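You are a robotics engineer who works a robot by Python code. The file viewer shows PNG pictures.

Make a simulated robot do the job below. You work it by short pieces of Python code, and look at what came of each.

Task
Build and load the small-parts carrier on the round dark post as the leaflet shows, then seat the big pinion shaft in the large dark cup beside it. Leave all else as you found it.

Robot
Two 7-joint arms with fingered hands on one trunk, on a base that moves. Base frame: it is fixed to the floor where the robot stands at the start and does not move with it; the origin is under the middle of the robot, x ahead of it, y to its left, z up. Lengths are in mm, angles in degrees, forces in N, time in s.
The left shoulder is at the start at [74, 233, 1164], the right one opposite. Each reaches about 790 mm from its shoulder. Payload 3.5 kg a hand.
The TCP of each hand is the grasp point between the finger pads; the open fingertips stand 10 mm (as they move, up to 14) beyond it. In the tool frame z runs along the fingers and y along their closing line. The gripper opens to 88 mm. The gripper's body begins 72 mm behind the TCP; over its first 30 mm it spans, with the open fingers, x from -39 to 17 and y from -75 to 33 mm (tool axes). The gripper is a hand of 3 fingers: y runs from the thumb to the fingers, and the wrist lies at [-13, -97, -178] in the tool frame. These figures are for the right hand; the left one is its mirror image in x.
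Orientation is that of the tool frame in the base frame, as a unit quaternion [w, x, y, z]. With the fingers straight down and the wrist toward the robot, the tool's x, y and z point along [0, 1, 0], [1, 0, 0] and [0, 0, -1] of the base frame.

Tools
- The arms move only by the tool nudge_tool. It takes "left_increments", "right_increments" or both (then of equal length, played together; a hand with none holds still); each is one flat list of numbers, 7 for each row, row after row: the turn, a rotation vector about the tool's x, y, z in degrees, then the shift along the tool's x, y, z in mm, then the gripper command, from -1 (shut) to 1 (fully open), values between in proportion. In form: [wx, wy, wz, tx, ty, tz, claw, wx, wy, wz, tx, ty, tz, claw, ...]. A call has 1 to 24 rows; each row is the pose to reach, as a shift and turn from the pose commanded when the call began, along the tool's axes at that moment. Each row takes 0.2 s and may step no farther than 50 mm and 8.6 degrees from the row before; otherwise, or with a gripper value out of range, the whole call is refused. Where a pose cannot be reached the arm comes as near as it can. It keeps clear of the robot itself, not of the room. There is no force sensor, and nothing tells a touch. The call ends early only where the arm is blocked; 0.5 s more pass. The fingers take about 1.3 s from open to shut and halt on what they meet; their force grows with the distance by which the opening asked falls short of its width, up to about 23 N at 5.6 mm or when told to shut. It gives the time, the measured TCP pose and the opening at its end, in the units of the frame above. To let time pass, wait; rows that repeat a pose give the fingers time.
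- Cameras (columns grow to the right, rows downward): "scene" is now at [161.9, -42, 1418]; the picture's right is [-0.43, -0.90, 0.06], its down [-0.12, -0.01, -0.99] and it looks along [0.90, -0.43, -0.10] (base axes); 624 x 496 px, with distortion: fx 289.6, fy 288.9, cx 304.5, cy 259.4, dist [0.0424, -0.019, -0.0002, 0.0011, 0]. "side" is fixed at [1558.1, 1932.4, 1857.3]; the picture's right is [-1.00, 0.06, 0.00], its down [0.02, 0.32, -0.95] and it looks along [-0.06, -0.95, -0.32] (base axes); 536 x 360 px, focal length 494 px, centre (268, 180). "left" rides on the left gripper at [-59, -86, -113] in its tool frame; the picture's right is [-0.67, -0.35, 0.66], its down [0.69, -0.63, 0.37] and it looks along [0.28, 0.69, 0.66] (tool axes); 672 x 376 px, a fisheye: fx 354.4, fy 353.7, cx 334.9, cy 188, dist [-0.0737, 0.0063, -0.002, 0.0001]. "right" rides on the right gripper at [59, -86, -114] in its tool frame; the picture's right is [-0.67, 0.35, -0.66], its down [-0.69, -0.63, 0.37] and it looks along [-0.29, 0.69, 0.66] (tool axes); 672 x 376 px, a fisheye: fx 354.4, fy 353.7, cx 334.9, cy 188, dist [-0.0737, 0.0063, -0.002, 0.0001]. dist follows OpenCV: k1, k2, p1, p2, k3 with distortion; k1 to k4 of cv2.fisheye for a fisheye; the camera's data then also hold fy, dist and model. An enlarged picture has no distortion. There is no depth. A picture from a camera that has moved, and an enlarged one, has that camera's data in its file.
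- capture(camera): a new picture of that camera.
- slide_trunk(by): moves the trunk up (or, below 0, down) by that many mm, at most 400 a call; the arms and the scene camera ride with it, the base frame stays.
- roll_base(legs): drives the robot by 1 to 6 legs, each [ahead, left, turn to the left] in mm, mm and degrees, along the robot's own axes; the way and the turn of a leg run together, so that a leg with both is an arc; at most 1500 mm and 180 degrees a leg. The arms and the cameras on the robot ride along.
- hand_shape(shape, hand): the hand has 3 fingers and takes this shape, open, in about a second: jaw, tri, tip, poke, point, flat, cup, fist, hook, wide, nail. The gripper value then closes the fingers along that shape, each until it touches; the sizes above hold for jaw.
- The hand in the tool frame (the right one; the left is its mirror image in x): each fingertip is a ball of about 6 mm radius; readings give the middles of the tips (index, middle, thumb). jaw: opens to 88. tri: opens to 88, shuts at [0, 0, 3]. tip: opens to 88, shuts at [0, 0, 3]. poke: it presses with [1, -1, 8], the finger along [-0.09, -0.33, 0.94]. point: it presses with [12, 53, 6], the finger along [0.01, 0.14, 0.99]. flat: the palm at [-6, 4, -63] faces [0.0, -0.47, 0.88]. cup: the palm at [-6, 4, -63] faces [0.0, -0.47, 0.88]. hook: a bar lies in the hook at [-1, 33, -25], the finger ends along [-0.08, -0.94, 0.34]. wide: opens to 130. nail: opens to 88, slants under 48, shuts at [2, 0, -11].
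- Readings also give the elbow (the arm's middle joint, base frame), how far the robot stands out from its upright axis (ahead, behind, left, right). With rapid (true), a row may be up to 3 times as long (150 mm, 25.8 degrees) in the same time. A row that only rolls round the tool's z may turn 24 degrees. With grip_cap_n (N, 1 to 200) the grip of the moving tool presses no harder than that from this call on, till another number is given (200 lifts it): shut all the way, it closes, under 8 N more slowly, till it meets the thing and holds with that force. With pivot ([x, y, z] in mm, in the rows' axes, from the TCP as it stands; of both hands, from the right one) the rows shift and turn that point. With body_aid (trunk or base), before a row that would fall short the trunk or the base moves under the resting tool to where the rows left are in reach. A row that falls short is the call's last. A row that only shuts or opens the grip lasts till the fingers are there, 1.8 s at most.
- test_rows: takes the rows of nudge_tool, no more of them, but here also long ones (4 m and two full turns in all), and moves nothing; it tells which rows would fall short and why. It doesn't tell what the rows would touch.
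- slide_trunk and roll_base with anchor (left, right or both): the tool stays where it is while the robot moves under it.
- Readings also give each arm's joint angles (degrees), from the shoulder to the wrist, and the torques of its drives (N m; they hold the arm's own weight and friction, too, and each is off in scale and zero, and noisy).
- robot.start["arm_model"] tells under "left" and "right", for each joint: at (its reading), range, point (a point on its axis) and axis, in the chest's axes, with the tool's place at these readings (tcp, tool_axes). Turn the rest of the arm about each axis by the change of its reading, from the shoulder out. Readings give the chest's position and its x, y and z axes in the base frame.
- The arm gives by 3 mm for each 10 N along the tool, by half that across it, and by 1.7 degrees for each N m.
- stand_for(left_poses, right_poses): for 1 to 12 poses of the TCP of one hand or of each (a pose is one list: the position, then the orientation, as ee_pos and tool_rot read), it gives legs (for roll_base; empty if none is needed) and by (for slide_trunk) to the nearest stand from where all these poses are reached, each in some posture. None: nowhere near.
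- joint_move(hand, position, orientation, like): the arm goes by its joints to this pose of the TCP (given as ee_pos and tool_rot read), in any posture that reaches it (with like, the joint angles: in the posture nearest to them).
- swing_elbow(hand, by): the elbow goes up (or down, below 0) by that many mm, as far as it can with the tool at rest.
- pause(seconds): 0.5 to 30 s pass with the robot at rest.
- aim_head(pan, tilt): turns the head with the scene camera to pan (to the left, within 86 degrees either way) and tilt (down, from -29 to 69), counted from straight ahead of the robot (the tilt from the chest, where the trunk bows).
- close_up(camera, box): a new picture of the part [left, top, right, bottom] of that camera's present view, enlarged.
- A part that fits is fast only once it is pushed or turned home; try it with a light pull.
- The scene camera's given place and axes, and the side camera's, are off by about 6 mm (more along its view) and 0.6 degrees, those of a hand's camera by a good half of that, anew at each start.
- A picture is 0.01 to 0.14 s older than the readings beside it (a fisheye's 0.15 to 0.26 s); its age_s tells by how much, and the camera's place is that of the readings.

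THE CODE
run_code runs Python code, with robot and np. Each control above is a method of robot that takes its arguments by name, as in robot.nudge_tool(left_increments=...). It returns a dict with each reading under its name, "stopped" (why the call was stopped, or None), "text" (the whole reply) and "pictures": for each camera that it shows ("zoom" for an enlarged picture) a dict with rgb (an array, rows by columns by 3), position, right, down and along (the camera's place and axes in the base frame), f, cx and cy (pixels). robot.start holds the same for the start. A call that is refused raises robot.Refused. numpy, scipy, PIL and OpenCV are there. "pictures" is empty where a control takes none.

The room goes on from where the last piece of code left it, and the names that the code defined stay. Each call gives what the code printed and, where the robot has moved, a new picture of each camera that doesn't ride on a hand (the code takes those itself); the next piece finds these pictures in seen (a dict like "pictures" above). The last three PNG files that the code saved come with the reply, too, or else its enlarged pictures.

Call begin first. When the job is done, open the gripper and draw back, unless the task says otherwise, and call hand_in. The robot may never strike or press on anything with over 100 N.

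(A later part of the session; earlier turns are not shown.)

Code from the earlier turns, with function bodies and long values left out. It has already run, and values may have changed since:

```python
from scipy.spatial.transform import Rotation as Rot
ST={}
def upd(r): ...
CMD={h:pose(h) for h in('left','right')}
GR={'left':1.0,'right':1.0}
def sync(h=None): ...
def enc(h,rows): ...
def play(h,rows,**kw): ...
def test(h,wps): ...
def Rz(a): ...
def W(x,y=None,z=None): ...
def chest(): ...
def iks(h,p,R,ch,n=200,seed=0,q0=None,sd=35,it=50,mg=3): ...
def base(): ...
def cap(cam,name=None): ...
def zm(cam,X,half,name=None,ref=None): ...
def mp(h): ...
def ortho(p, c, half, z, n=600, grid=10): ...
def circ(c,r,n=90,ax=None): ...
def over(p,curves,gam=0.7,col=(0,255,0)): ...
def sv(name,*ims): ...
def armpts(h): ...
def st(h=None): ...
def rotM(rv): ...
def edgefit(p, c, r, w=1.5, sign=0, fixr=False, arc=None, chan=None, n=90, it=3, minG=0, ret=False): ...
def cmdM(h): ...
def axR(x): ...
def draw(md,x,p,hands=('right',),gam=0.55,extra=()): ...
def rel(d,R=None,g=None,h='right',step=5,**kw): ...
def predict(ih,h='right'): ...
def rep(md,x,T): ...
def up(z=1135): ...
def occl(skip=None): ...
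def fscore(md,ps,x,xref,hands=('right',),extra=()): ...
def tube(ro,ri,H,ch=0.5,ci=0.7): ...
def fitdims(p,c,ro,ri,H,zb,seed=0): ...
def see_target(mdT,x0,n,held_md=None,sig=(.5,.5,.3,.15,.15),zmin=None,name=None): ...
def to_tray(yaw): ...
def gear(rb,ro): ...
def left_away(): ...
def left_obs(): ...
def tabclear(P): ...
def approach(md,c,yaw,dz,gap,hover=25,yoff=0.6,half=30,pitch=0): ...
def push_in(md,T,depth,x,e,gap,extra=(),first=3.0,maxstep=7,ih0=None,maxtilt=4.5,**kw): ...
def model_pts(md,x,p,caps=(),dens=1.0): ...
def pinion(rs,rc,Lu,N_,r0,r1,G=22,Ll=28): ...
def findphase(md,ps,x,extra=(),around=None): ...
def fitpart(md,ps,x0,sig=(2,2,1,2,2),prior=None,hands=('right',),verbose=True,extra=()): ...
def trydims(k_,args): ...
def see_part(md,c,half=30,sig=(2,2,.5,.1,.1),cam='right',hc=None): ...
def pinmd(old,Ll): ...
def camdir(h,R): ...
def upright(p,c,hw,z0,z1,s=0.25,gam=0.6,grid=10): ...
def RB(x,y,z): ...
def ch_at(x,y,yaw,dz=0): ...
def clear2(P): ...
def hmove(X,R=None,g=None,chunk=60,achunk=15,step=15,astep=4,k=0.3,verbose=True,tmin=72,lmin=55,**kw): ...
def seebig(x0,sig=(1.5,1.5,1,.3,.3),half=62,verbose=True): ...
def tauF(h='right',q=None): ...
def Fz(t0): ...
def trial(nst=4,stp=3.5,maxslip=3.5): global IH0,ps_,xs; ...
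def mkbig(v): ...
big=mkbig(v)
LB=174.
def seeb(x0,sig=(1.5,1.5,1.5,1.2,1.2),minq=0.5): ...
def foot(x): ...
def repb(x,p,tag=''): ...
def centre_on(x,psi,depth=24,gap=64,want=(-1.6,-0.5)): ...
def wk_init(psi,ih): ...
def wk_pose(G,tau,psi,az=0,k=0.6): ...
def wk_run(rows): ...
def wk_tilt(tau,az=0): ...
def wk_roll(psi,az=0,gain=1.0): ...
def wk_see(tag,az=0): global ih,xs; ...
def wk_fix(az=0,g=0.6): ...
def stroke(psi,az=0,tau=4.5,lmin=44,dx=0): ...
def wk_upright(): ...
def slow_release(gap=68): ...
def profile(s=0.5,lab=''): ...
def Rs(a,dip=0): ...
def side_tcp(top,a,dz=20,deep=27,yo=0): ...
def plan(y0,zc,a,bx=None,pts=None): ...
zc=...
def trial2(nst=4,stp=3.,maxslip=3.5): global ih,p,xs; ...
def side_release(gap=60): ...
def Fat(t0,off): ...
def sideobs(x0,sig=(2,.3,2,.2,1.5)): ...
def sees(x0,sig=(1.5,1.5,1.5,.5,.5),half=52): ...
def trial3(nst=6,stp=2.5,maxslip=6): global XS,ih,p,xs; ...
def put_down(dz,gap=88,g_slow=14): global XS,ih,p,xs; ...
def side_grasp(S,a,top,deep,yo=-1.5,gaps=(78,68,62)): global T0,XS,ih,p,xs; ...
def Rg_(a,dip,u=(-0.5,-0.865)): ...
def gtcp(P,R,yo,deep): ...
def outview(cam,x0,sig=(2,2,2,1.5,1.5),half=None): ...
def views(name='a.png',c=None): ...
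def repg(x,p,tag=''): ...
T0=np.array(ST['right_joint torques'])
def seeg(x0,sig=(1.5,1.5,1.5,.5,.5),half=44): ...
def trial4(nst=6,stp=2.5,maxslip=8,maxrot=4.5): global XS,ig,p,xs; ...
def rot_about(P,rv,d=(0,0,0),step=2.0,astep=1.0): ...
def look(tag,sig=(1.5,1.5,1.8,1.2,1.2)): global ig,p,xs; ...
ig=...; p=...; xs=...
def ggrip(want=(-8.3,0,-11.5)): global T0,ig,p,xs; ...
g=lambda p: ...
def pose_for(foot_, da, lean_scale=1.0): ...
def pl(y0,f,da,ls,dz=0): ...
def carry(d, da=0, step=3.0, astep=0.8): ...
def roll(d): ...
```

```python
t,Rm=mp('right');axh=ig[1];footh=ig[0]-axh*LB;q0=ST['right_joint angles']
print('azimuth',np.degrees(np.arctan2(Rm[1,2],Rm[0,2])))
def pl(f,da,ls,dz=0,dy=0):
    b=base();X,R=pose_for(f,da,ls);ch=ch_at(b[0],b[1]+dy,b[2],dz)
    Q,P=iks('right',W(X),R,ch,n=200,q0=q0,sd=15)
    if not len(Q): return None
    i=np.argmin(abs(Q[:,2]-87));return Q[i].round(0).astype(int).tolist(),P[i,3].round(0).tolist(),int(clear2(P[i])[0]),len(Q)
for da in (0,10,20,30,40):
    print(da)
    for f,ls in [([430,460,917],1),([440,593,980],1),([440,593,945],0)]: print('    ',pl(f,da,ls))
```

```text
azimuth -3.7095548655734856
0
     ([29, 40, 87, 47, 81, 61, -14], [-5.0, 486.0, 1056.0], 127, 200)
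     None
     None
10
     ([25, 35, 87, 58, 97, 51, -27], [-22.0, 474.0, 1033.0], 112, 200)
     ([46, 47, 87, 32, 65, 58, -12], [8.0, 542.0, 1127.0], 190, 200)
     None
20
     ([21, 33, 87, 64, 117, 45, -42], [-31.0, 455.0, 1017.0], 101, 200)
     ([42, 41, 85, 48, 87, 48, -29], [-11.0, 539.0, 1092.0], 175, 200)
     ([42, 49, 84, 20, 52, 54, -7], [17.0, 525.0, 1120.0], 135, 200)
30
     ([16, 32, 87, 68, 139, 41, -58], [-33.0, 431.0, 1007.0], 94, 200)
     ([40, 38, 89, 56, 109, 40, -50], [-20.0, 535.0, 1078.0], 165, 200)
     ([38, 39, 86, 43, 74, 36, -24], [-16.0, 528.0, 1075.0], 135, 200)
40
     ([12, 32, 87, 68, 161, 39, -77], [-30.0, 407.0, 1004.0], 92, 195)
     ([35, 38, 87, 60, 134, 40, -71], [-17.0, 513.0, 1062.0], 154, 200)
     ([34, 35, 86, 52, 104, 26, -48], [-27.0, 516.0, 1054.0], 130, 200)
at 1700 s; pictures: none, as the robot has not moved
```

```python
def hframe():
    Rm=mp('right')[1];z=Rm[:,2].copy();z[2]=0;z/=np.linalg.norm(z);y=np.cross(z,[0,0,1.]);return y,z
def leanh():
    y,z=hframe();a_=axR(xs)[:,2];return np.degrees(np.arcsin([a_@y,a_@z])).round(1)
def lean_by(dy,dz,P=None,d=(0,0,0),astep=0.5):
    y,z=hframe();v=y*dy+z*dz
    rot_about(foot(xs) if P is None else P,np.cross([0,0,1.],v),d,step=2.0,astep=astep)
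print(hframe(),leanh())
lean_by(2.5,6,d=(0,0,3));look('e');print(leanh())
```

```text
(array([-0.06, -1.  ,  0.  ]), array([ 1.  , -0.06,  0.  ])) [17.  -2.8]
e top [ 417.5  200.3 1082.6] lean [  3.4 -19.6] foot [407.3 259.7 919.4] | face in hand [-15.1   6.3 -11.5] axis [-12.6  -7.3] gap 62.7 [[3.7, 44.1, 3.6], [-12.4, 32.2, 3.5], [-7.2, -30.7, 2.4]] q (449, 541, 0.071) clr 103
    sag [ 0.4 -4.9 -2.2] F [ 7.4  2.6 34.5] elb [ -25.  338. 1013.] [ -1.  35.  88.  70. 125.  68. -42.]
[19.7  4.5]
at 1704 s; pictures: scene, side, 4125_zoom.png
```

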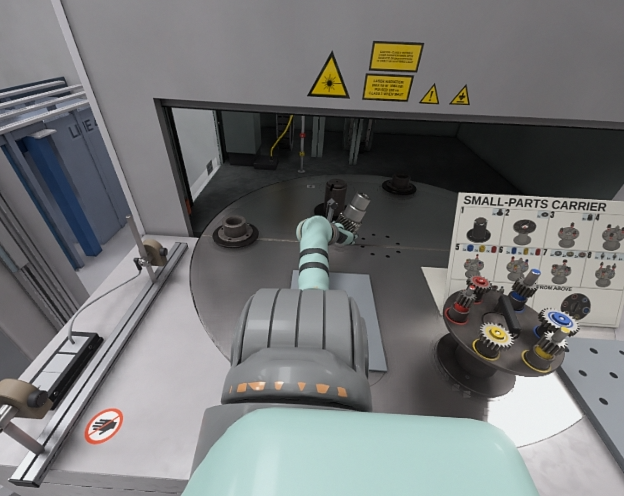

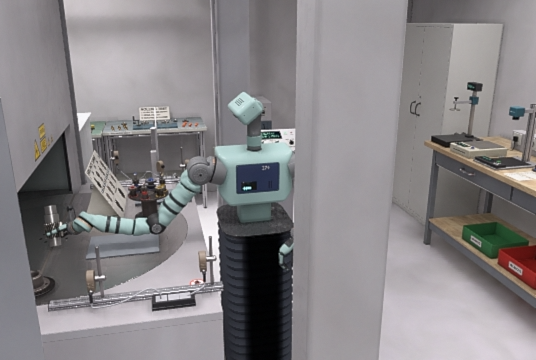

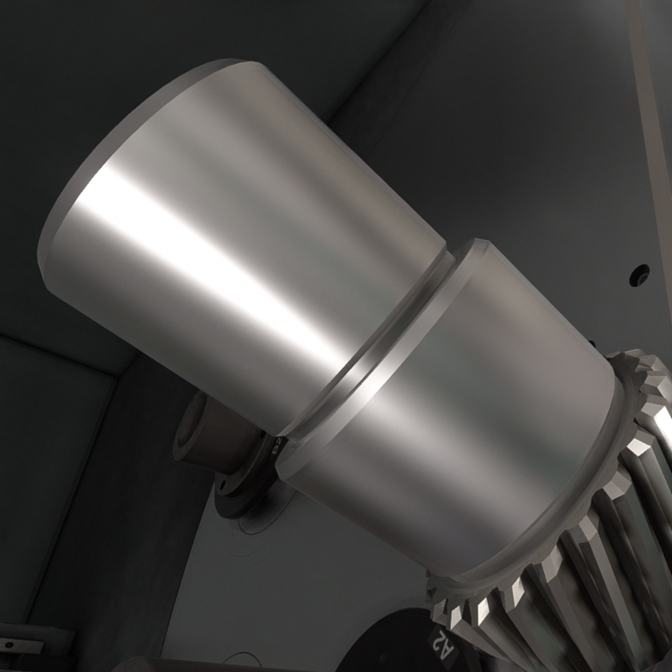

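```python
upd(robot.pause(seconds=1.5));look('f');print(leanh())
```

```text
f top [ 417.7  200.4 1082.7] lean [  3.5 -19.6] foot [407.2 259.8 919.5] | face in hand [-15.1   6.3 -11.6] axis [-12.6  -7.2] gap 62.7 [[3.7, 44.1, 3.6], [-12.4, 32.2, 3.5], [-7.2, -30.7, 2.4]] q (444, 541, 0.055) clr 103
    sag [ 0.4 -4.9 -2.1] F [ 7.3  2.7 34.6] elb [ -25.  338. 1013.] [ -1.  35.  88.  70. 125.  68. -42.]
[19.7  4.7]
at 1706 s; pictures: scene, side, 4130_zoom.png
```

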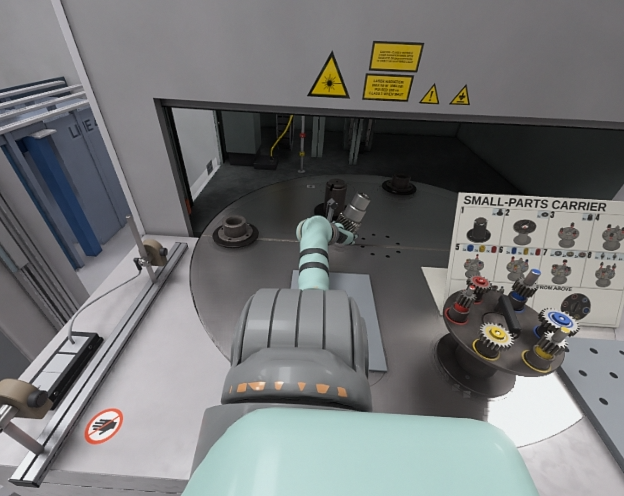

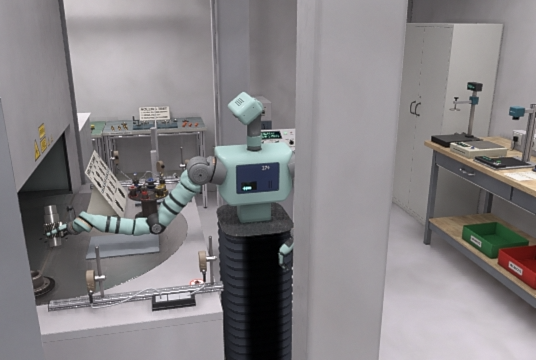

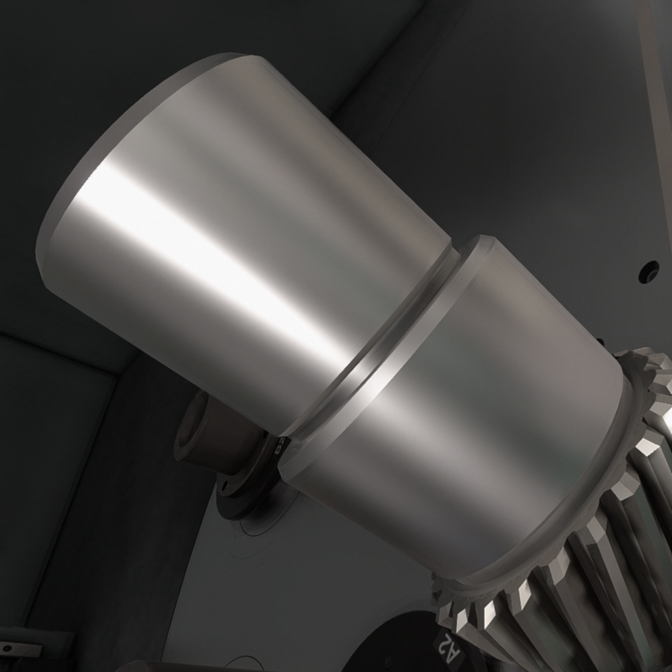

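```python
lean_by(0,-3);look('g');print(leanh())
carry([10,100,0],14,step=4.2);look('h');print(leanh())
sv('a.png',g(cap('right')),g(zm('scene',np.r_[xs[0],xs[1]+100,990],240)))
```

```text
g top [ 409.6  199.1 1082.7] lean [  0.5 -19.6] foot [408.2 258.7 919.2] | face in hand [-15.1   6.3 -11.5] axis [-12.5  -7.7] gap 62.7 [[3.7, 44.1, 3.6], [-12.4, 32.2, 3.5], [-7.2, -30.7, 2.4]] q (438, 540, 0.075) clr 97
    sag [ 1.1 -3.6 -1.5] F [ 5.6  3.5 34.8] elb [ -32.  337. 1008.] [ -1.  33.  88.  71. 126.  65. -39.]
[20.   1.5]
h top [ 434.3  301.8 1082.4] lean [  5.6 -18.9] foot [417.2 359.3 919.1] | face in hand [-15.3   6.3 -11.6] axis [-12.5  -7.3] gap 62.7 [[3.7, 44.1, 3.6], [-12.4, 32.2, 3.5], [-7.2, -30.7, 2.4]] q (462, 540, 0.053) clr 96
    sag [-0.3 -3.1 -0.6] F [ 4.2  4.6 35.8] elb [ -34.  362. 1004.] [  3.  32.  81.  73. 132.  61. -44.]
[20.1  2. ]
at 1714 s; pictures: scene, side, a.png
```

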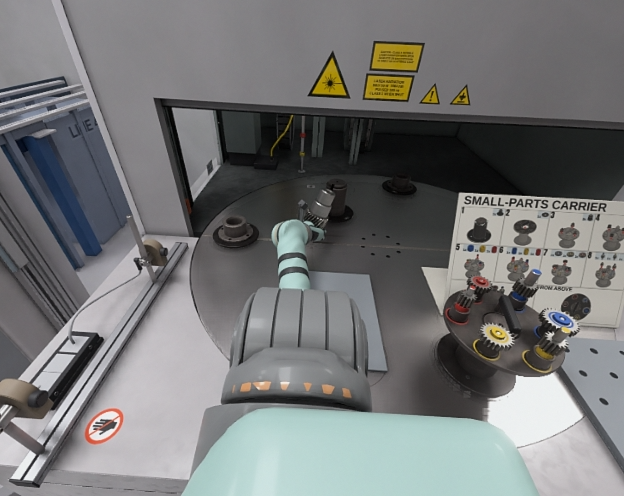

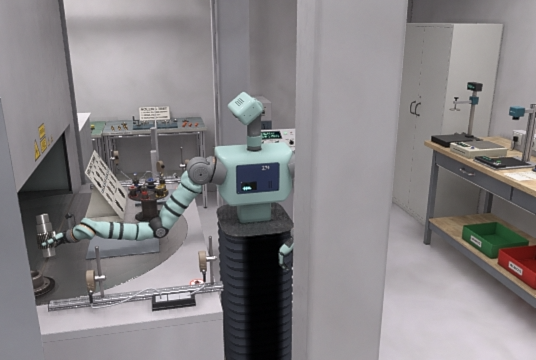

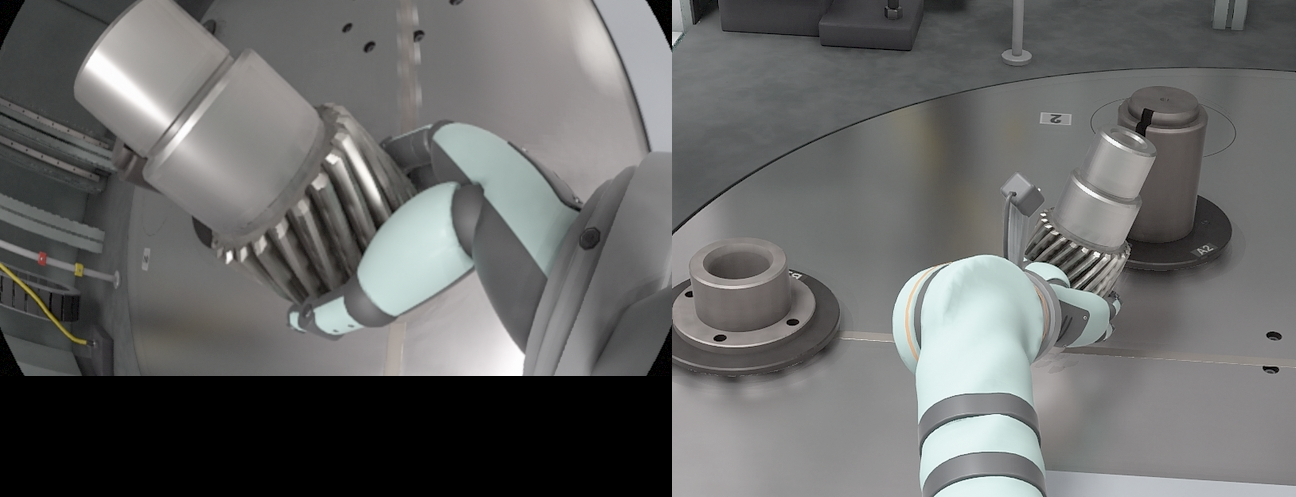

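```python
carry([11,96,0],16,step=4.2);look('i');print(leanh())
r=cap('right');CUP=np.array([440,593,965.])
cc=lambda C:[circ(C,37),circ(C,26.5),circ(C-[0,0,43],56),circ(C-[0,0,54],75)]
sv('a.png',over(r,cc(CUP)),over(zm('scene',np.r_[440,520,990],200),cc(CUP)))
sv('b.png',over(zm('side',np.r_[420,520,980],180),cc(CUP)))
```

```text
i top [ 459.9  405.3 1082.6] lean [ 10.8 -16.4] foot [427.  455.2 919.2] | face in hand [-15.6   6.5 -11.6] axis [-12.5  -6.8] gap 62.9 [[4.7, 43.7, 2.6], [-14.3, 32.3, 3.7], [-7.2, -30.7, 2.4]] q (428, 539, 0.055) clr 102
    sag [ 1.  -3.7 -1. ] F [ 5.4  5.2 35.8] elb [ -24.  377. 1011.] [  5.  35.  74.  69. 144.  53. -50.]
[20.   2.3]
at 1720 s; pictures: scene, side, a.png, b.png
```

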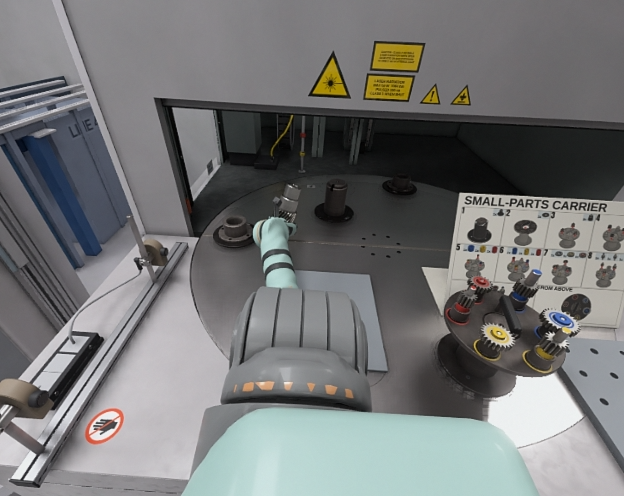

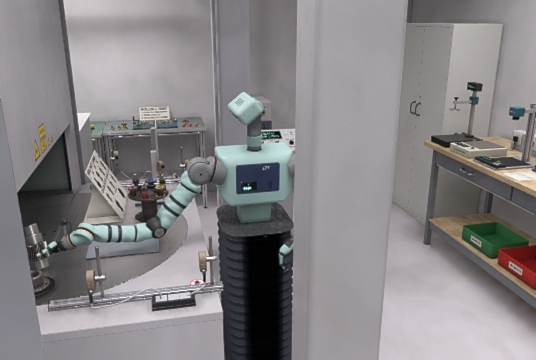

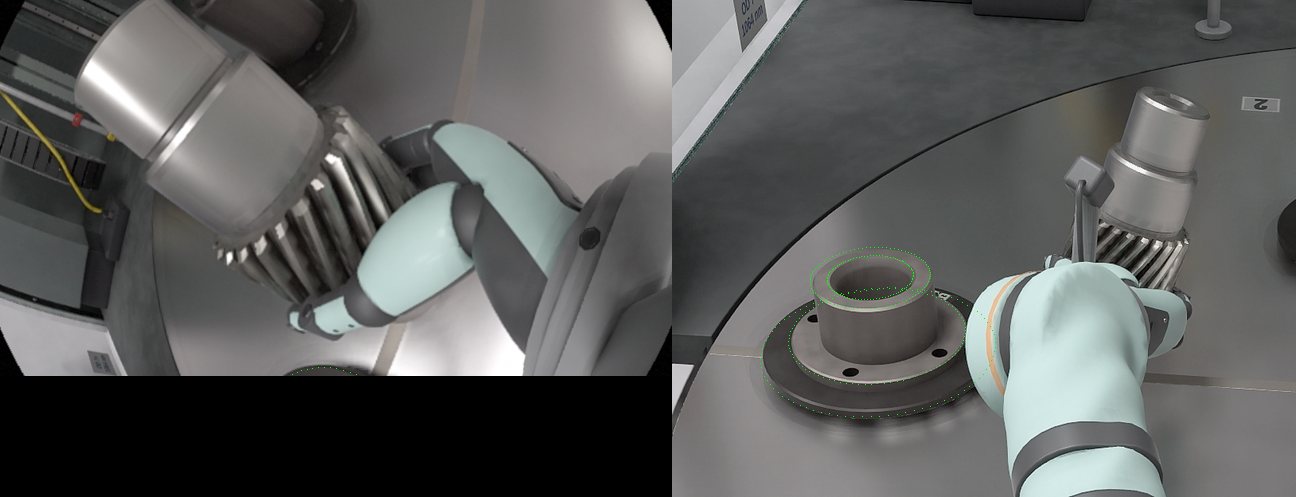

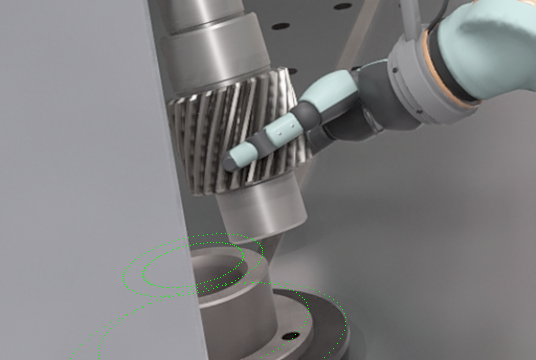

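```python
lean_by(0,-2);carry([2,10,64],0,step=3);look('j');print(leanh())
r1=cap('right')
carry([3,40,0],0,step=3);look('k');print(leanh())
r2=cap('right')
sv('a.png',over(r1,cc(CUP)),over(r2,cc(CUP)))
sv('b.png',over(zm('side',np.r_[420,560,1000],150),cc(CUP)),over(zm('scene',np.r_[440,560,990],160),cc(CUP)))
```

```text
j top [ 454.7  411.5 1146.1] lean [  8.8 -17.6] foot [428.  464.9 982.6] | face in hand [-15.7   6.6 -11.3] axis [-12.6  -7.2] gap 62.9 [[4.7, 43.7, 2.6], [-14.3, 32.3, 3.7], [-7.2, -30.7, 2.4]] q (435, 541, 0.063) clr 119
    sag [-1.2 -4.7 -0.7] F [ 6.1  4.6 35.9] elb [ -12.  379. 1022.] [  5.  38.  72.  77. 144.  64. -55.]
[20.1 -0. ]
k top [ 458.8  451.1 1147.1] lean [  8.8 -17.6] foot [432.2 504.6 983.7] | face in hand [-15.7   6.6 -11.1] axis [-12.6  -7.3] gap 62.9 [[4.7, 43.7, 2.6], [-14.3, 32.3, 3.7], [-7.2, -30.7, 2.4]] q (454, 541, 0.075) clr 126
    sag [-0.9 -4.6 -1. ] F [ 5.2  5.8 36.2] elb [ -10.  404. 1030.] [ 10.  39.  69.  73. 139.  63. -52.]
[20.1 -0.1]
at 1731 s; pictures: scene, side, a.png, b.png
```

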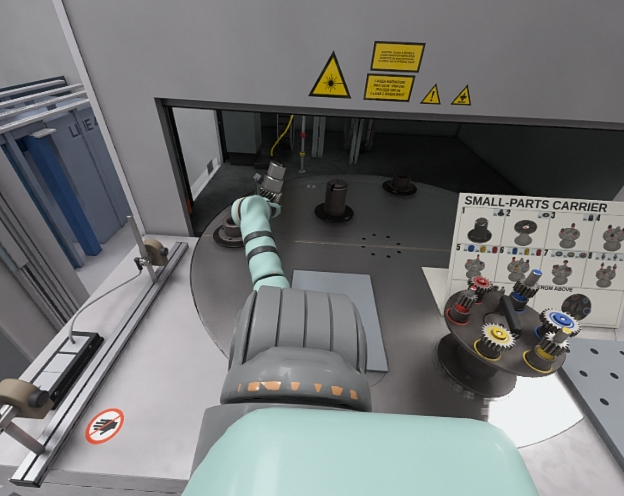

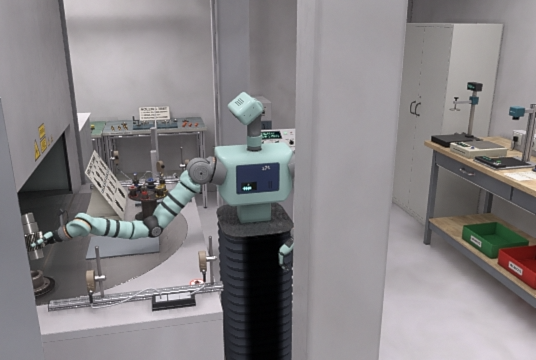

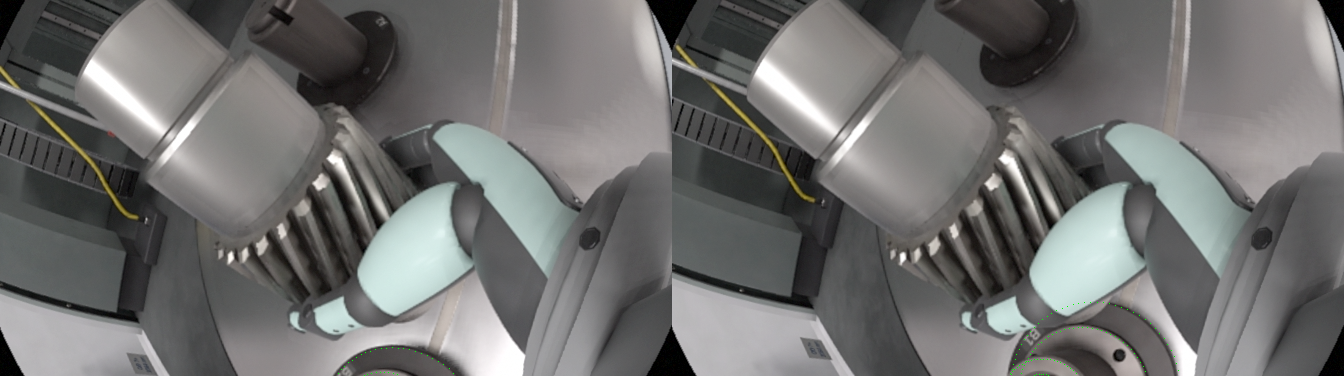

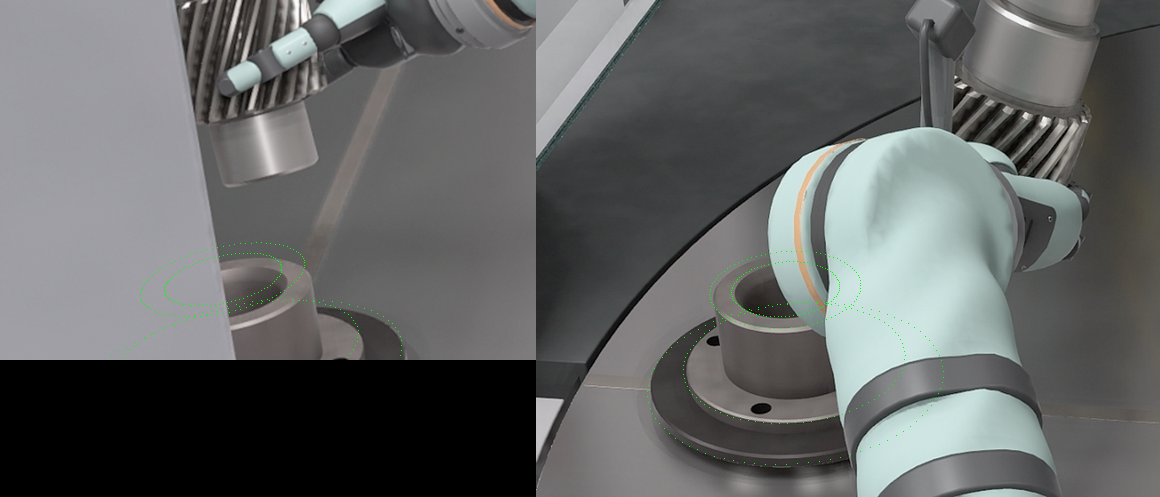

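```python
z2=zm('right',CUP-[0,0,30],75)
carry([3,35,0],0,step=3);look('l');print(leanh())
z3=zm('right',CUP-[0,0,20],75);s3=zm('side',np.r_[425,570,985],110)
sv('a.png',over(z2,cc(CUP)),over(z3,cc(CUP)))
fc=lambda x:[circ(foot(x),20.7,ax=axR(x)[:,2]),circ(foot(x)+axR(x)[:,2]*37,22.75,ax=axR(x)[:,2])]
sv('b.png',over(s3,cc(CUP)+fc(xs)))
```

```text
l top [ 461.1  486.9 1146.5] lean [  8.8 -17.6] foot [434.4 540.4 983.1] | face in hand [-15.8   6.6 -11.1] axis [-12.6  -7.3] gap 62.9 [[4.7, 43.7, 2.6], [-14.3, 32.3, 3.7], [-7.2, -30.7, 2.4]] q (433, 541, 0.074) clr 136
    sag [-1.3 -4.1 -1.5] F [ 4.7  7.1 36.1] elb [  -2.  427. 1037.] [ 14.  41.  66.  68. 135.  62. -48.]
[20.1 -0. ]
at 1734 s; pictures: scene, side, a.png, b.png
```

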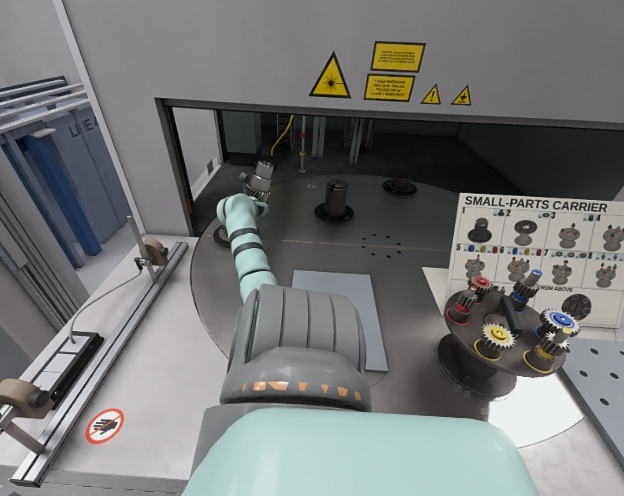

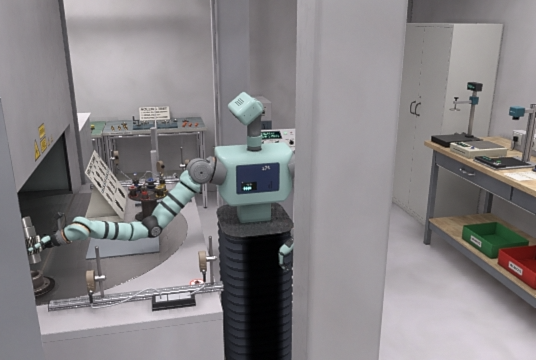

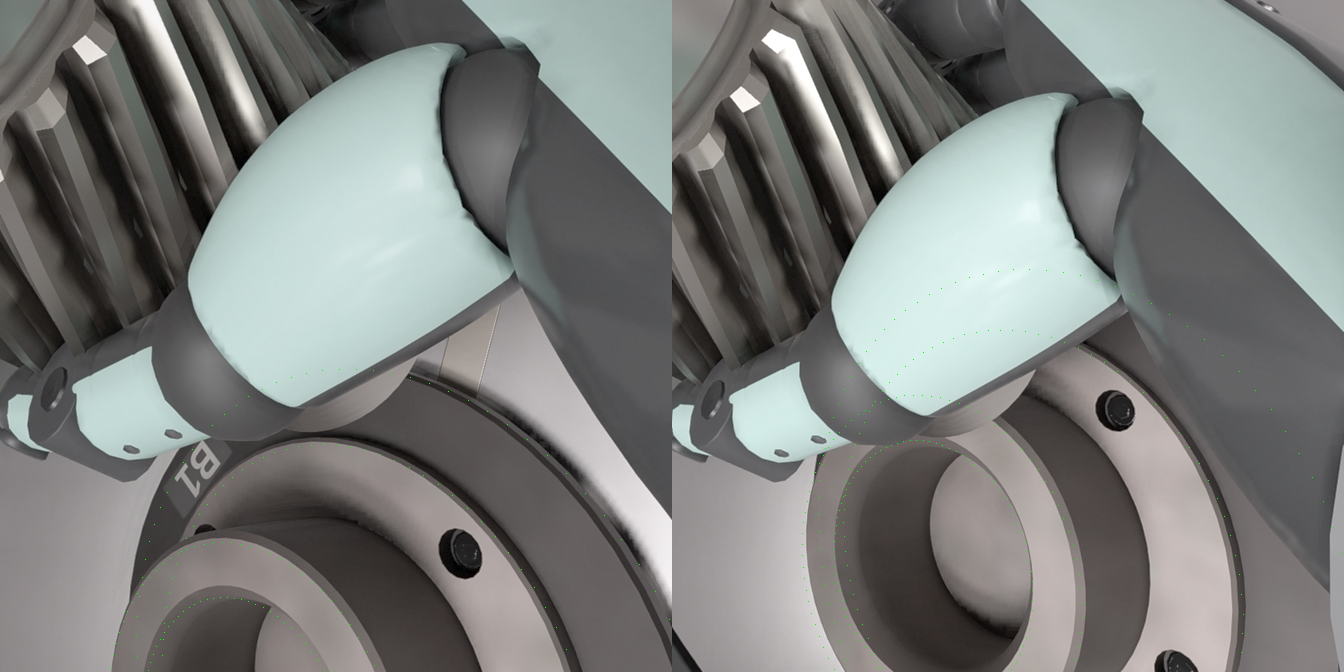

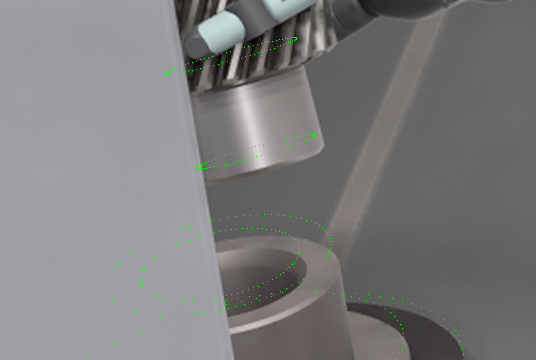

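```python
o2=ortho(z2,CUP,60,965,n=600,grid=0);o3=ortho(z3,CUP,60,965,n=600,grid=0)
def mark(im,c,half,cs,n=600):
    im=im.copy();s=2*half/n
    for (cx,cy,r) in cs:
        for a in np.linspace(0,2*np.pi,120,endpoint=False):
            i=int((c[0]+half-(cx+r*np.cos(a)))/s);j=int((c[1]+half-(cy+r*np.sin(a)))/s)
            if 0<=i<n and 0<=j<n: im[i,j]=(0,255,0)
    return im
sv('a.png',mark(o2,CUP,60,[(440,593,26.5),(440,593,35)]),mark(o3,CUP,60,[(440,593,26.5),(440,593,35)]))
print(z2.o0,z3.o0)
```

```text
[ 344.42  486.83 1146.2 ] [ 346.89  522.61 1145.8 ]
at 1734 s; pictures: a.png
```

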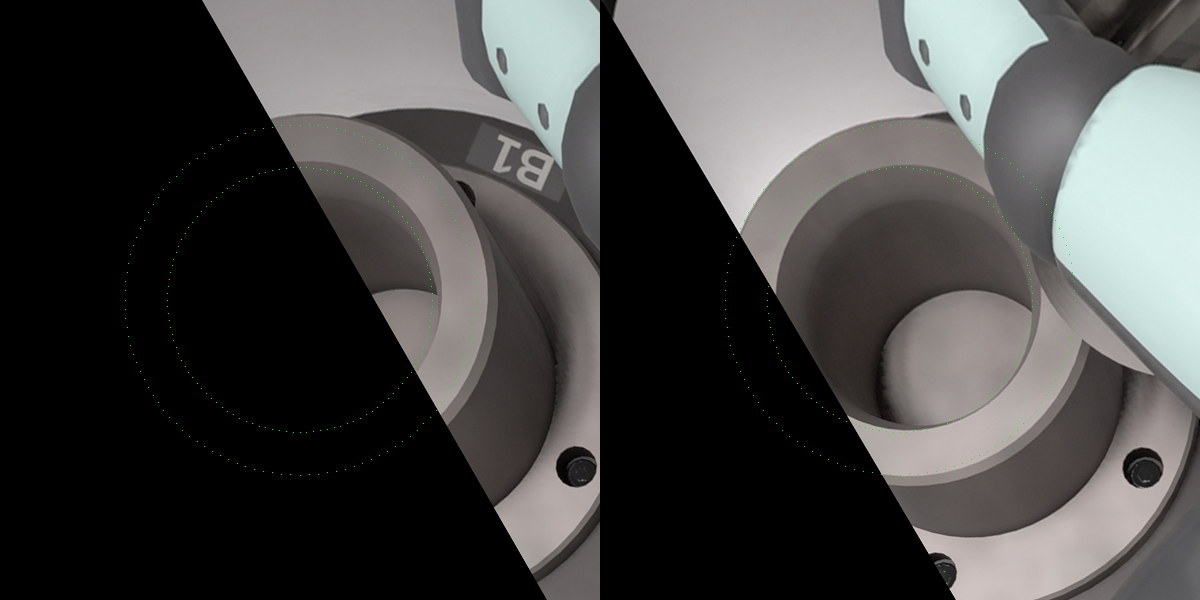

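```python
for z in (961,963,965,967):
    print(z,'z3',edgefit(z3,[440.5,591.5,z],26.5,w=2,sign=1,arc=(-50,100)),edgefit(z3,[440.5,591.5,z],26.5,w=1.5,sign=1,arc=(-170,110)),'| z2',edgefit(z2,[441,592,z],26.5,w=2,sign=1,arc=(-100,0),fixr=True))
# bore: near edge seen against floor, far edge under the chamfer
for z in (957,958,959,960,961):
    print('bore',z,edgefit(z3,[440.6,591.6,z],23.2,w=1.5,arc=(-20,80),fixr=True),edgefit(z3,[440.6,591.6,z],23.2,w=1.5,arc=(-150,-100),fixr=True))
for z in (920,923,926,929,932):
    print('floor',z,edgefit(z3,[440.6,591.6,z],23.2,w=3,sign=-1,arc=(-30,60),fixr=True))
for z in (919,922,925):
    print('flange',z,edgefit(z2,[440.6,591.6,z],56,w=3,arc=(-150,-30)),edgefit(z3,[440.6,591.6,z],37.5,w=3,sign=1,arc=(-190,-110)))
zz=zm('right',foot(xs)+[-10,15,5],30)
ax=axR(xs)[:,2];f=foot(xs)
sv('a.png',over(zz,[circ(f,20.7,ax=ax,n=300),circ(f+ax*2,22.75,ax=ax,n=300)]))
```

```text
961 z3 (array([434.69, 589.06, 961.  ]), 32.84, 0.29) (array([441.46, 591.66, 961.  ]), 25.64, 0.48) | z2 (array([443.83, 592.92, 961.  ]), 26.5, 1.0)
963 z3 (array([441.59, 592.09, 963.  ]), 26.79, 0.81) (array([441.51, 592.08, 963.  ]), 26.85, 0.73) | z2 (array([442.54, 592.02, 963.  ]), 26.5, 1.0)
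965 z3 (array([440.54, 591.34, 965.  ]), 26.48, 0.81) (array([440.44, 591.32, 965.  ]), 26.56, 0.73) | z2 (array([441.23, 591.12, 965.  ]), 26.5, 1.0)
967 z3 (array([439.47, 590.6 , 967.  ]), 26.19, 0.81) (array([439.39, 590.56, 967.  ]), 26.27, 0.73) | z2 (array([439.93, 590.23, 967.  ]), 26.5, 1.0)
bore 957 (array([441.91, 592.28, 957.  ]), 23.2, 1.0) (array([441.84, 590.7 , 957.  ]), 23.2, 0.97)
bore 958 (array([441.28, 591.84, 958.  ]), 23.2, 1.0) (array([441.41, 590.43, 958.  ]), 23.2, 0.97)
bore 959 (array([440.64, 591.41, 959.  ]), 23.2, 1.0) (array([412.27, 555.47, 959.  ]), 23.2, 0.4)
bore 960 (array([440.  , 590.98, 960.  ]), 23.2, 0.99) (array([411.68, 555.49, 960.  ]), 23.2, 0.44)
bore 961 (array([439.37, 590.54, 961.  ]), 23.2, 1.0) (array([416.31, 550.95, 961.  ]), 23.2, 0.47)
floor 920 (array([443.04, 592.87, 920.  ]), 23.2, 1.0)
floor 923 (array([441.4 , 591.87, 923.  ]), 23.2, 1.0)
floor 926 (array([439.77, 590.85, 926.  ]), 23.2, 1.0)
floor 929 (array([438.12, 589.84, 929.  ]), 23.2, 1.0)
floor 932 (array([442.17, 592.75, 932.  ]), 23.2, 0.32)
flange 919 (array([443.69, 593.79, 919.  ]), 55.97, 0.96) (array([442.91, 593.04, 919.  ]), 38.1, 1.0)
flange 922 (array([442.34, 592.39, 922.  ]), 55.23, 0.96) (array([441.65, 592.14, 922.  ]), 37.65, 1.0)
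flange 925 (array([441.  , 590.98, 925.  ]), 54.5, 0.96) (array([440.34, 591.22, 925.  ]), 37.14, 1.0)
at 1734 s; pictures: a.png
```

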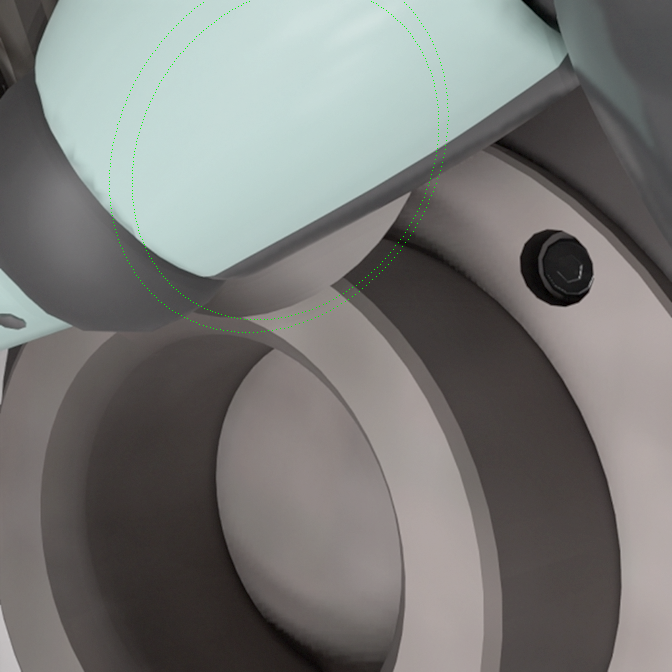

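```python
CUP=np.array([440.5,591.3,965.])
def foot2(x,cam=None):
    cam=p.o0 if cam is None else cam
    return cam+1.015*(x[:3]-axR(x)[:,2]*171-cam)
f=foot2(xs);print(f,foot(xs))
sv('a.png',over(zz,[circ(f,20.9,ax=ax,n=300),circ(f+ax*2,22.8,ax=ax,n=300)]))
A=np.linspace(0,2*np.pi,120,endpoint=False)
prof=[(20.7,0),(21.7,1),(22.7,2)]+[(22.7,h) for h in np.arange(3,37,1.)]
SP=np.concatenate([np.c_[r*np.cos(A),r*np.sin(A),0*A+h] for r,h in prof])
def zmin(th,u,rb=23.05):
    P=SP@Rot.from_euler('y',th,degrees=True).as_matrix().T;rr=np.hypot(P[:,0]+u,P[:,1])
    zs=np.where(rr<=rb,-40,np.where(rr<26.5,-6*(26.5-rr)/(26.5-rb),np.where(rr<37,0,-100)))
    return (zs-P[:,2]).max()
ENV={}
for th in (20,17,14,11,8,6,4,3,2,1):
    us=np.arange(-6,6,.1);z=np.array([zmin(th,u) for u in us]);i=z.argmin();ENV[th]=(us[i],z[i]);print(th,us[i].round(1),z[i].round(1),'at u+-2: %.1f %.1f'%(zmin(th,us[i]-2),zmin(th,us[i]+2)))
```

```text
[436.17 539.73 983.48] [434.39 540.39 983.06]
20 -2.4 -9.7 at u+-2: -8.1 -4.3
17 -1.9 -10.2 at u+-2: -8.2 -3.8
14 -1.5 -10.9 at u+-2: -8.3 -3.1
11 -1.1 -11.4 at u+-2: -8.3 -2.7
8 -0.8 -12.7 at u+-2: -7.7 -3.2
6 -0.6 -14.4 at u+-2: -7.0 -3.6
4 -0.5 -17.4 at u+-2: -6.2 -4.3
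3 -0.4 -19.8 at u+-2: -5.9 -4.5
2 -0.4 -27.2 at u+-2: -5.4 -4.9
1 -0.3 -39.6 at u+-2: -5.1 -5.2
at 1734 s; pictures: a.png
```

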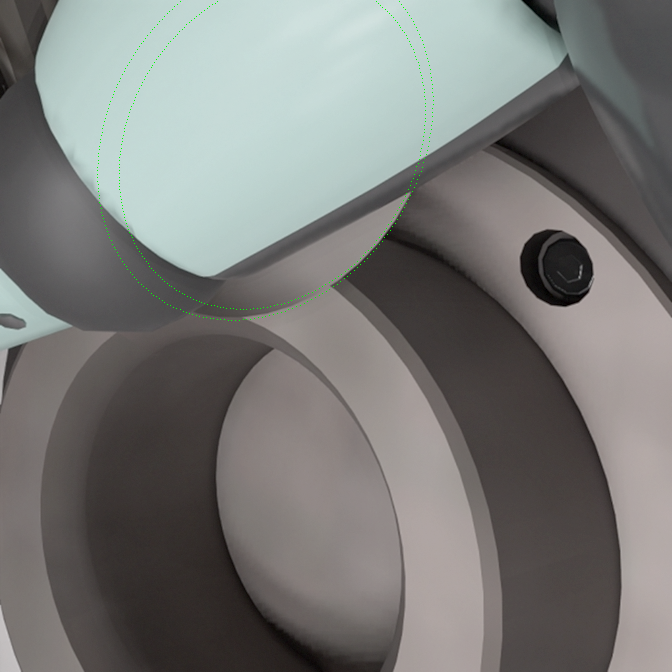

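```python
def udir():
    a_=axR(xs)[:,2];u=np.r_[a_[:2],0];return u/np.linalg.norm(u),np.degrees(np.arccos(a_[2]))
def rep2(tag):
    look(tag);f=foot2(xs);y,z=hframe();d=f-CUP
    print('    foot2-CUP: toward fingers %.1f, away from palm %.1f, z %.1f'%(d@y,d@z,d[2]),'lean',leanh(),'cmd',cmdM('right').round(1),'tcp',mp('right')[0].round(1))
u,th=udir();f=foot2(xs)
tgt=CUP-2.4*u+[0,0,13]
c0,R0=cmdM('right'),CMD['right'][1];rv=-np.cross([0,0,1.],u)*(th+2)
c1=c0+tgt-f;c2=CUP+[0,0,-24]+Rot.from_rotvec(np.radians(rv)).as_matrix()@(c0-f)
print(test('right',[(W(c1),R0),(W(c1-[0,0,20]),R0),(W(c2),rotM(rv)@R0)])[:400])
X,R=c2,rotM(rv)@R0
Q,P=iks('right',W(X),R,chest(),n=100,q0=ST['right_joint angles'],sd=10);i=np.argmin(abs(Q[:,2]-66));print(Q[i].round(0),P[i].round(0))
carry(np.r_[(tgt-f)[:2],-2],0,step=2.5);rep2('over')
z4=zm('right',CUP+[0,0,0],60);s4=zm('side',np.r_[425,590,985],100)
fc=lambda x:[circ(foot2(x),20.9,ax=axR(x)[:,2]),circ(foot2(x)+axR(x)[:,2]*2,22.8,ax=axR(x)[:,2])]
sv('a.png',over(z4,cc(CUP)+fc(xs)),over(s4,[]))
```

```text
every row is in reach
right fingertips at the last pose, as now bent (base frame): [[2360.0, 252.0, 990.0], [2350.0, 264.0, 974.0], [2317.0, 314.0, 992.0]]
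[ 30.  41.  67.  40.  85.  46. -19.] [[-279.  363. 1241.]
 [-212.  371. 1243.]
 [-156.  408. 1182.]
 [  -5.  499. 1062.]
 [  74.  542. 1030.]
 [ 250.  625. 1021.]
 [ 302.  612. 1010.]]
over top [ 463.4  541.1 1144.1] lean [  8.7 -17.5] foot [437.  594.2 980.6] | face in hand [-15.9   6.7 -11.3] axis [-12.7  -7.2] gap 63.0 [[4.7, 43.7, 2.6], [-14.3, 32.3, 3.7], [-7.2, -30.7, 2.4]] q (433, 541, 0.052) clr 150
    sag [-2.8 -4.9 -1.5] F [-0.9  8.7 37.3] elb [   3.  460. 1058.] [ 22.  43.  62.  58. 128.  60. -41.]
    foot2-CUP: toward fingers -2.8, away from palm -0.6, z 16.0 lean [19.9 -0. ] cmd [ 458.   590.1 1034.1] tcp [ 455.1  585.2 1032.6]
at 1740 s; pictures: scene, side, a.png
```

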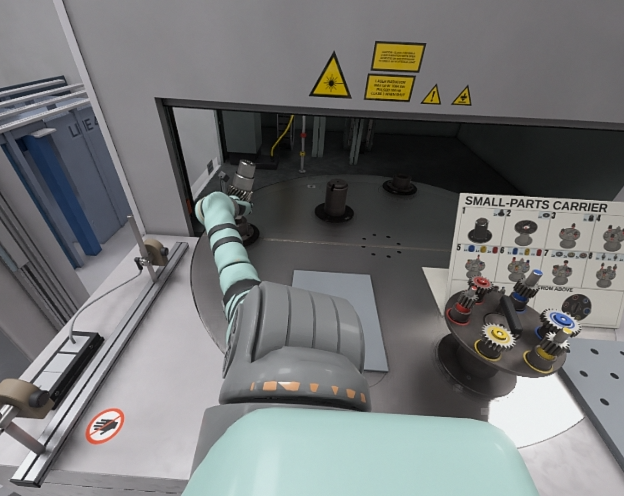

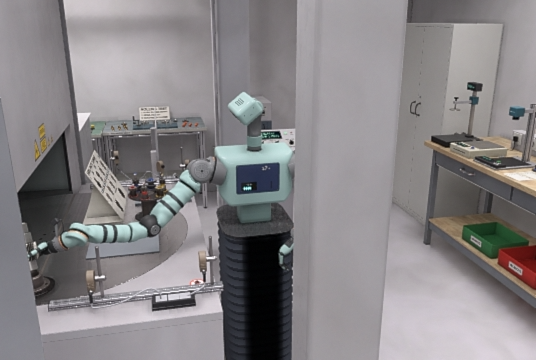

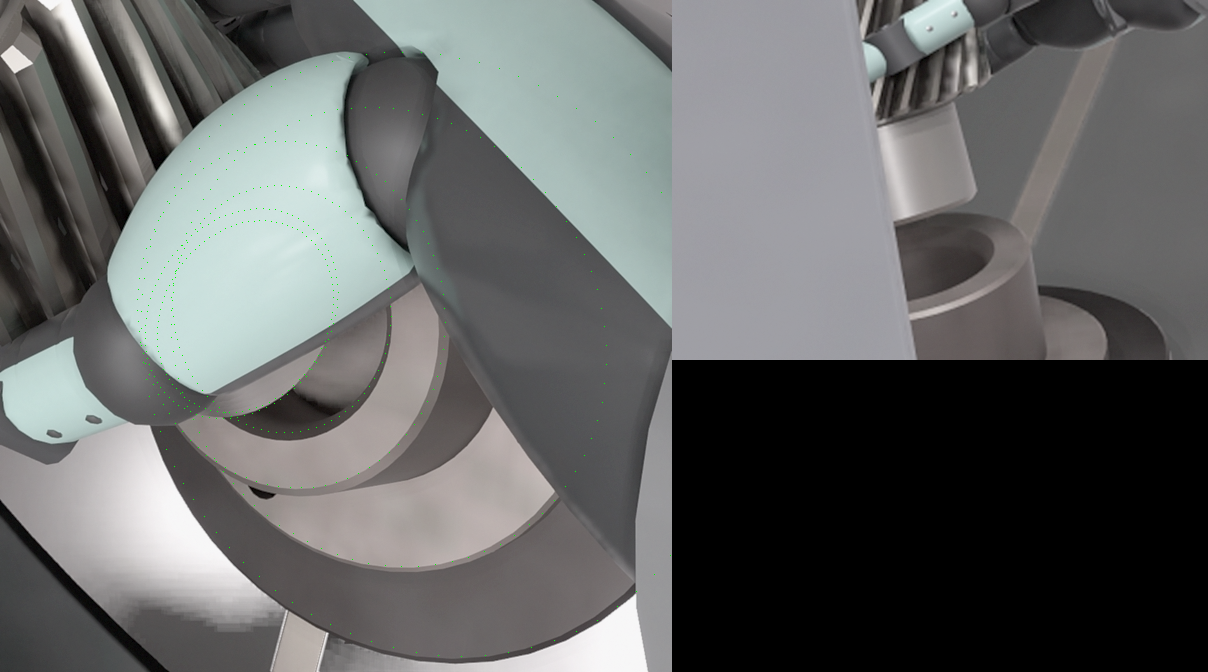

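```python
print(edgefit(z3,CUP,35.7,w=1,arc=(-180,-100),sign=-1),edgefit(z3,CUP,35.7,w=1.2,arc=(0,60)))
print(edgefit(z4,CUP+[-1,.6,0],26.56,w=2,arc=(80,200),sign=1,fixr=True),edgefit(z4,CUP+[-1,.6,0],26.56,w=2,arc=(80,200),sign=1))
print(edgefit(z4,CUP+[-1,.6,0],35.9,w=1,arc=(80,200),sign=-1))
sv('a.png',mark(ortho(z4,CUP,60,965,n=600,grid=0),CUP,60,[(CUP[0],CUP[1],26.5),(CUP[0],CUP[1],35.9)]))
```

```text
(array([440.45, 591.3 , 965.  ]), 35.67, 0.96) (array([439.69, 590.74, 965.  ]), 36.88, 1.0)
(array([440.05, 592.73, 965.  ]), 26.56, 1.0) (array([439.93, 592.83, 965.  ]), 26.44, 1.0)
(array([439.95, 592.83, 965.  ]), 35.57, 0.97)
at 1740 s; pictures: a.png
```

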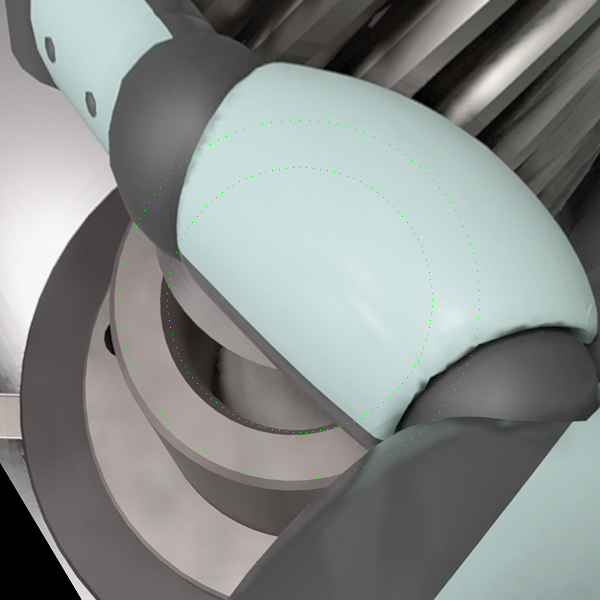

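```python
CE=np.array([440.0,592.8,965.])
def rep3(tag,sig=(1.5,1.5,1.8,1.2,1.2)):
    global xs,p,ig,CE,zc,REL
    upd(robot.pause(seconds=.6));xs,p=seeg(predict(ig),sig=sig);ig=repg(xs,p,tag)
    zc=zm('right',CUP+[-10,10,0],55);f=foot2(xs)
    e=edgefit(zc,CE,35.65,w=1.6,arc=(90,195),sign=-1,fixr=True);e2=edgefit(zc,CE,26.5,w=1.6,arc=(90,195),sign=1,fixr=True)
    if e is not None and e[2]>.6 and np.linalg.norm(e[0]-CUP)<4: CE=e[0]
    y,z=hframe();d=f-CE;REL=np.array([d@y,d@z,d[2]])
    print('    cup',None if e is None else (e[0][:2].round(1),e[2]),None if e2 is None else (e2[0][:2].round(1),e2[2]),'| foot rel (fingers, away, z)',REL.round(1),'lean',leanh(),'sag',(mp('right')[0]-cmdM('right')).round(1),'F',Fat(T0,ig[2])[0],np.round(ST['right_joint angles']))
def shot(name='a.png'):
    sv(name,over(zc,cc(CE)[:2]+fc(xs)),np.vstack([over(zm('side',np.r_[425,590,985],100),[]),g(cap('right'))[:312,:536]]))
def gorel(t,k=1.0,step=1.5):
    y,z=hframe();d=(np.array(t,float)-REL)*k;rel(y*d[0]+z*d[1]+[0,0,d[2]],step=step)
rep3('0');gorel([-2.2,0,4]);rep3('1');gorel([-2.2,0,-4]);rep3('2');shot()
```

```text
0 top [ 463.5  541.1 1144. ] lean [  8.7 -17.5] foot [436.9 594.2 980.5] | face in hand [-15.9   6.7 -11.3] axis [-12.7  -7.2] gap 63.0 [[4.7, 43.7, 2.6], [-14.3, 32.3, 3.7], [-7.2, -30.7, 2.4]] q (439, 541, 0.051) clr 150
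    cup (array([440. , 592.7]), 1.0) (array([440. , 592.7]), 1.0) | foot rel (fingers, away, z) [-1.4 -0.8 15.9] lean [19.9 -0. ] sag [-2.8 -4.9 -1.5] F [-1.2  8.6 37.5] [ 22.  43.  62.  58. 128.  60. -41.]
1 top [ 464.3  540.8 1133.2] lean [  8.7 -17.4] foot [438.  593.6 969.5] | face in hand [-15.9   6.7 -11.3] axis [-12.7  -7.3] gap 63.0 [[4.7, 43.7, 2.6], [-14.3, 32.3, 3.7], [-7.2, -30.7, 2.4]] q (437, 541, 0.053) clr 146
    cup (array([440.5, 593. ]), 0.22) (array([440.7, 590.8]), 0.97) | foot rel (fingers, away, z) [-0.3 -0.2  4.9] lean [19.8 -0.1] sag [-0.5 -4.7 -0.7] F [-2.   8.9 37.3] [ 22.  43.  62.  56. 127.  58. -39.]
2 top [ 464.4  543.7 1124.6] lean [  8.7 -17.4] foot [438.1 596.6 960.9] | face in hand [-16.    6.7 -11.3] axis [-12.7  -7.2] gap 63.0 [[4.7, 43.7, 2.6], [-14.3, 32.3, 3.7], [-7.2, -30.7, 2.4]] q (444, 541, 0.056) clr 143
    cup (array([439.2, 592.4]), 0.68) (array([441.3, 592.2]), 0.87) | foot rel (fingers, away, z) [-2.9  2.2 -3.7] lean [19.9 -0.1] sag [ 0.6 -4.9 -1.6] F [-1.4  9.6 37.1] [ 22.  43.  61.  54. 126.  57. -36.]
at 1745 s; pictures: scene, side, a.png
```

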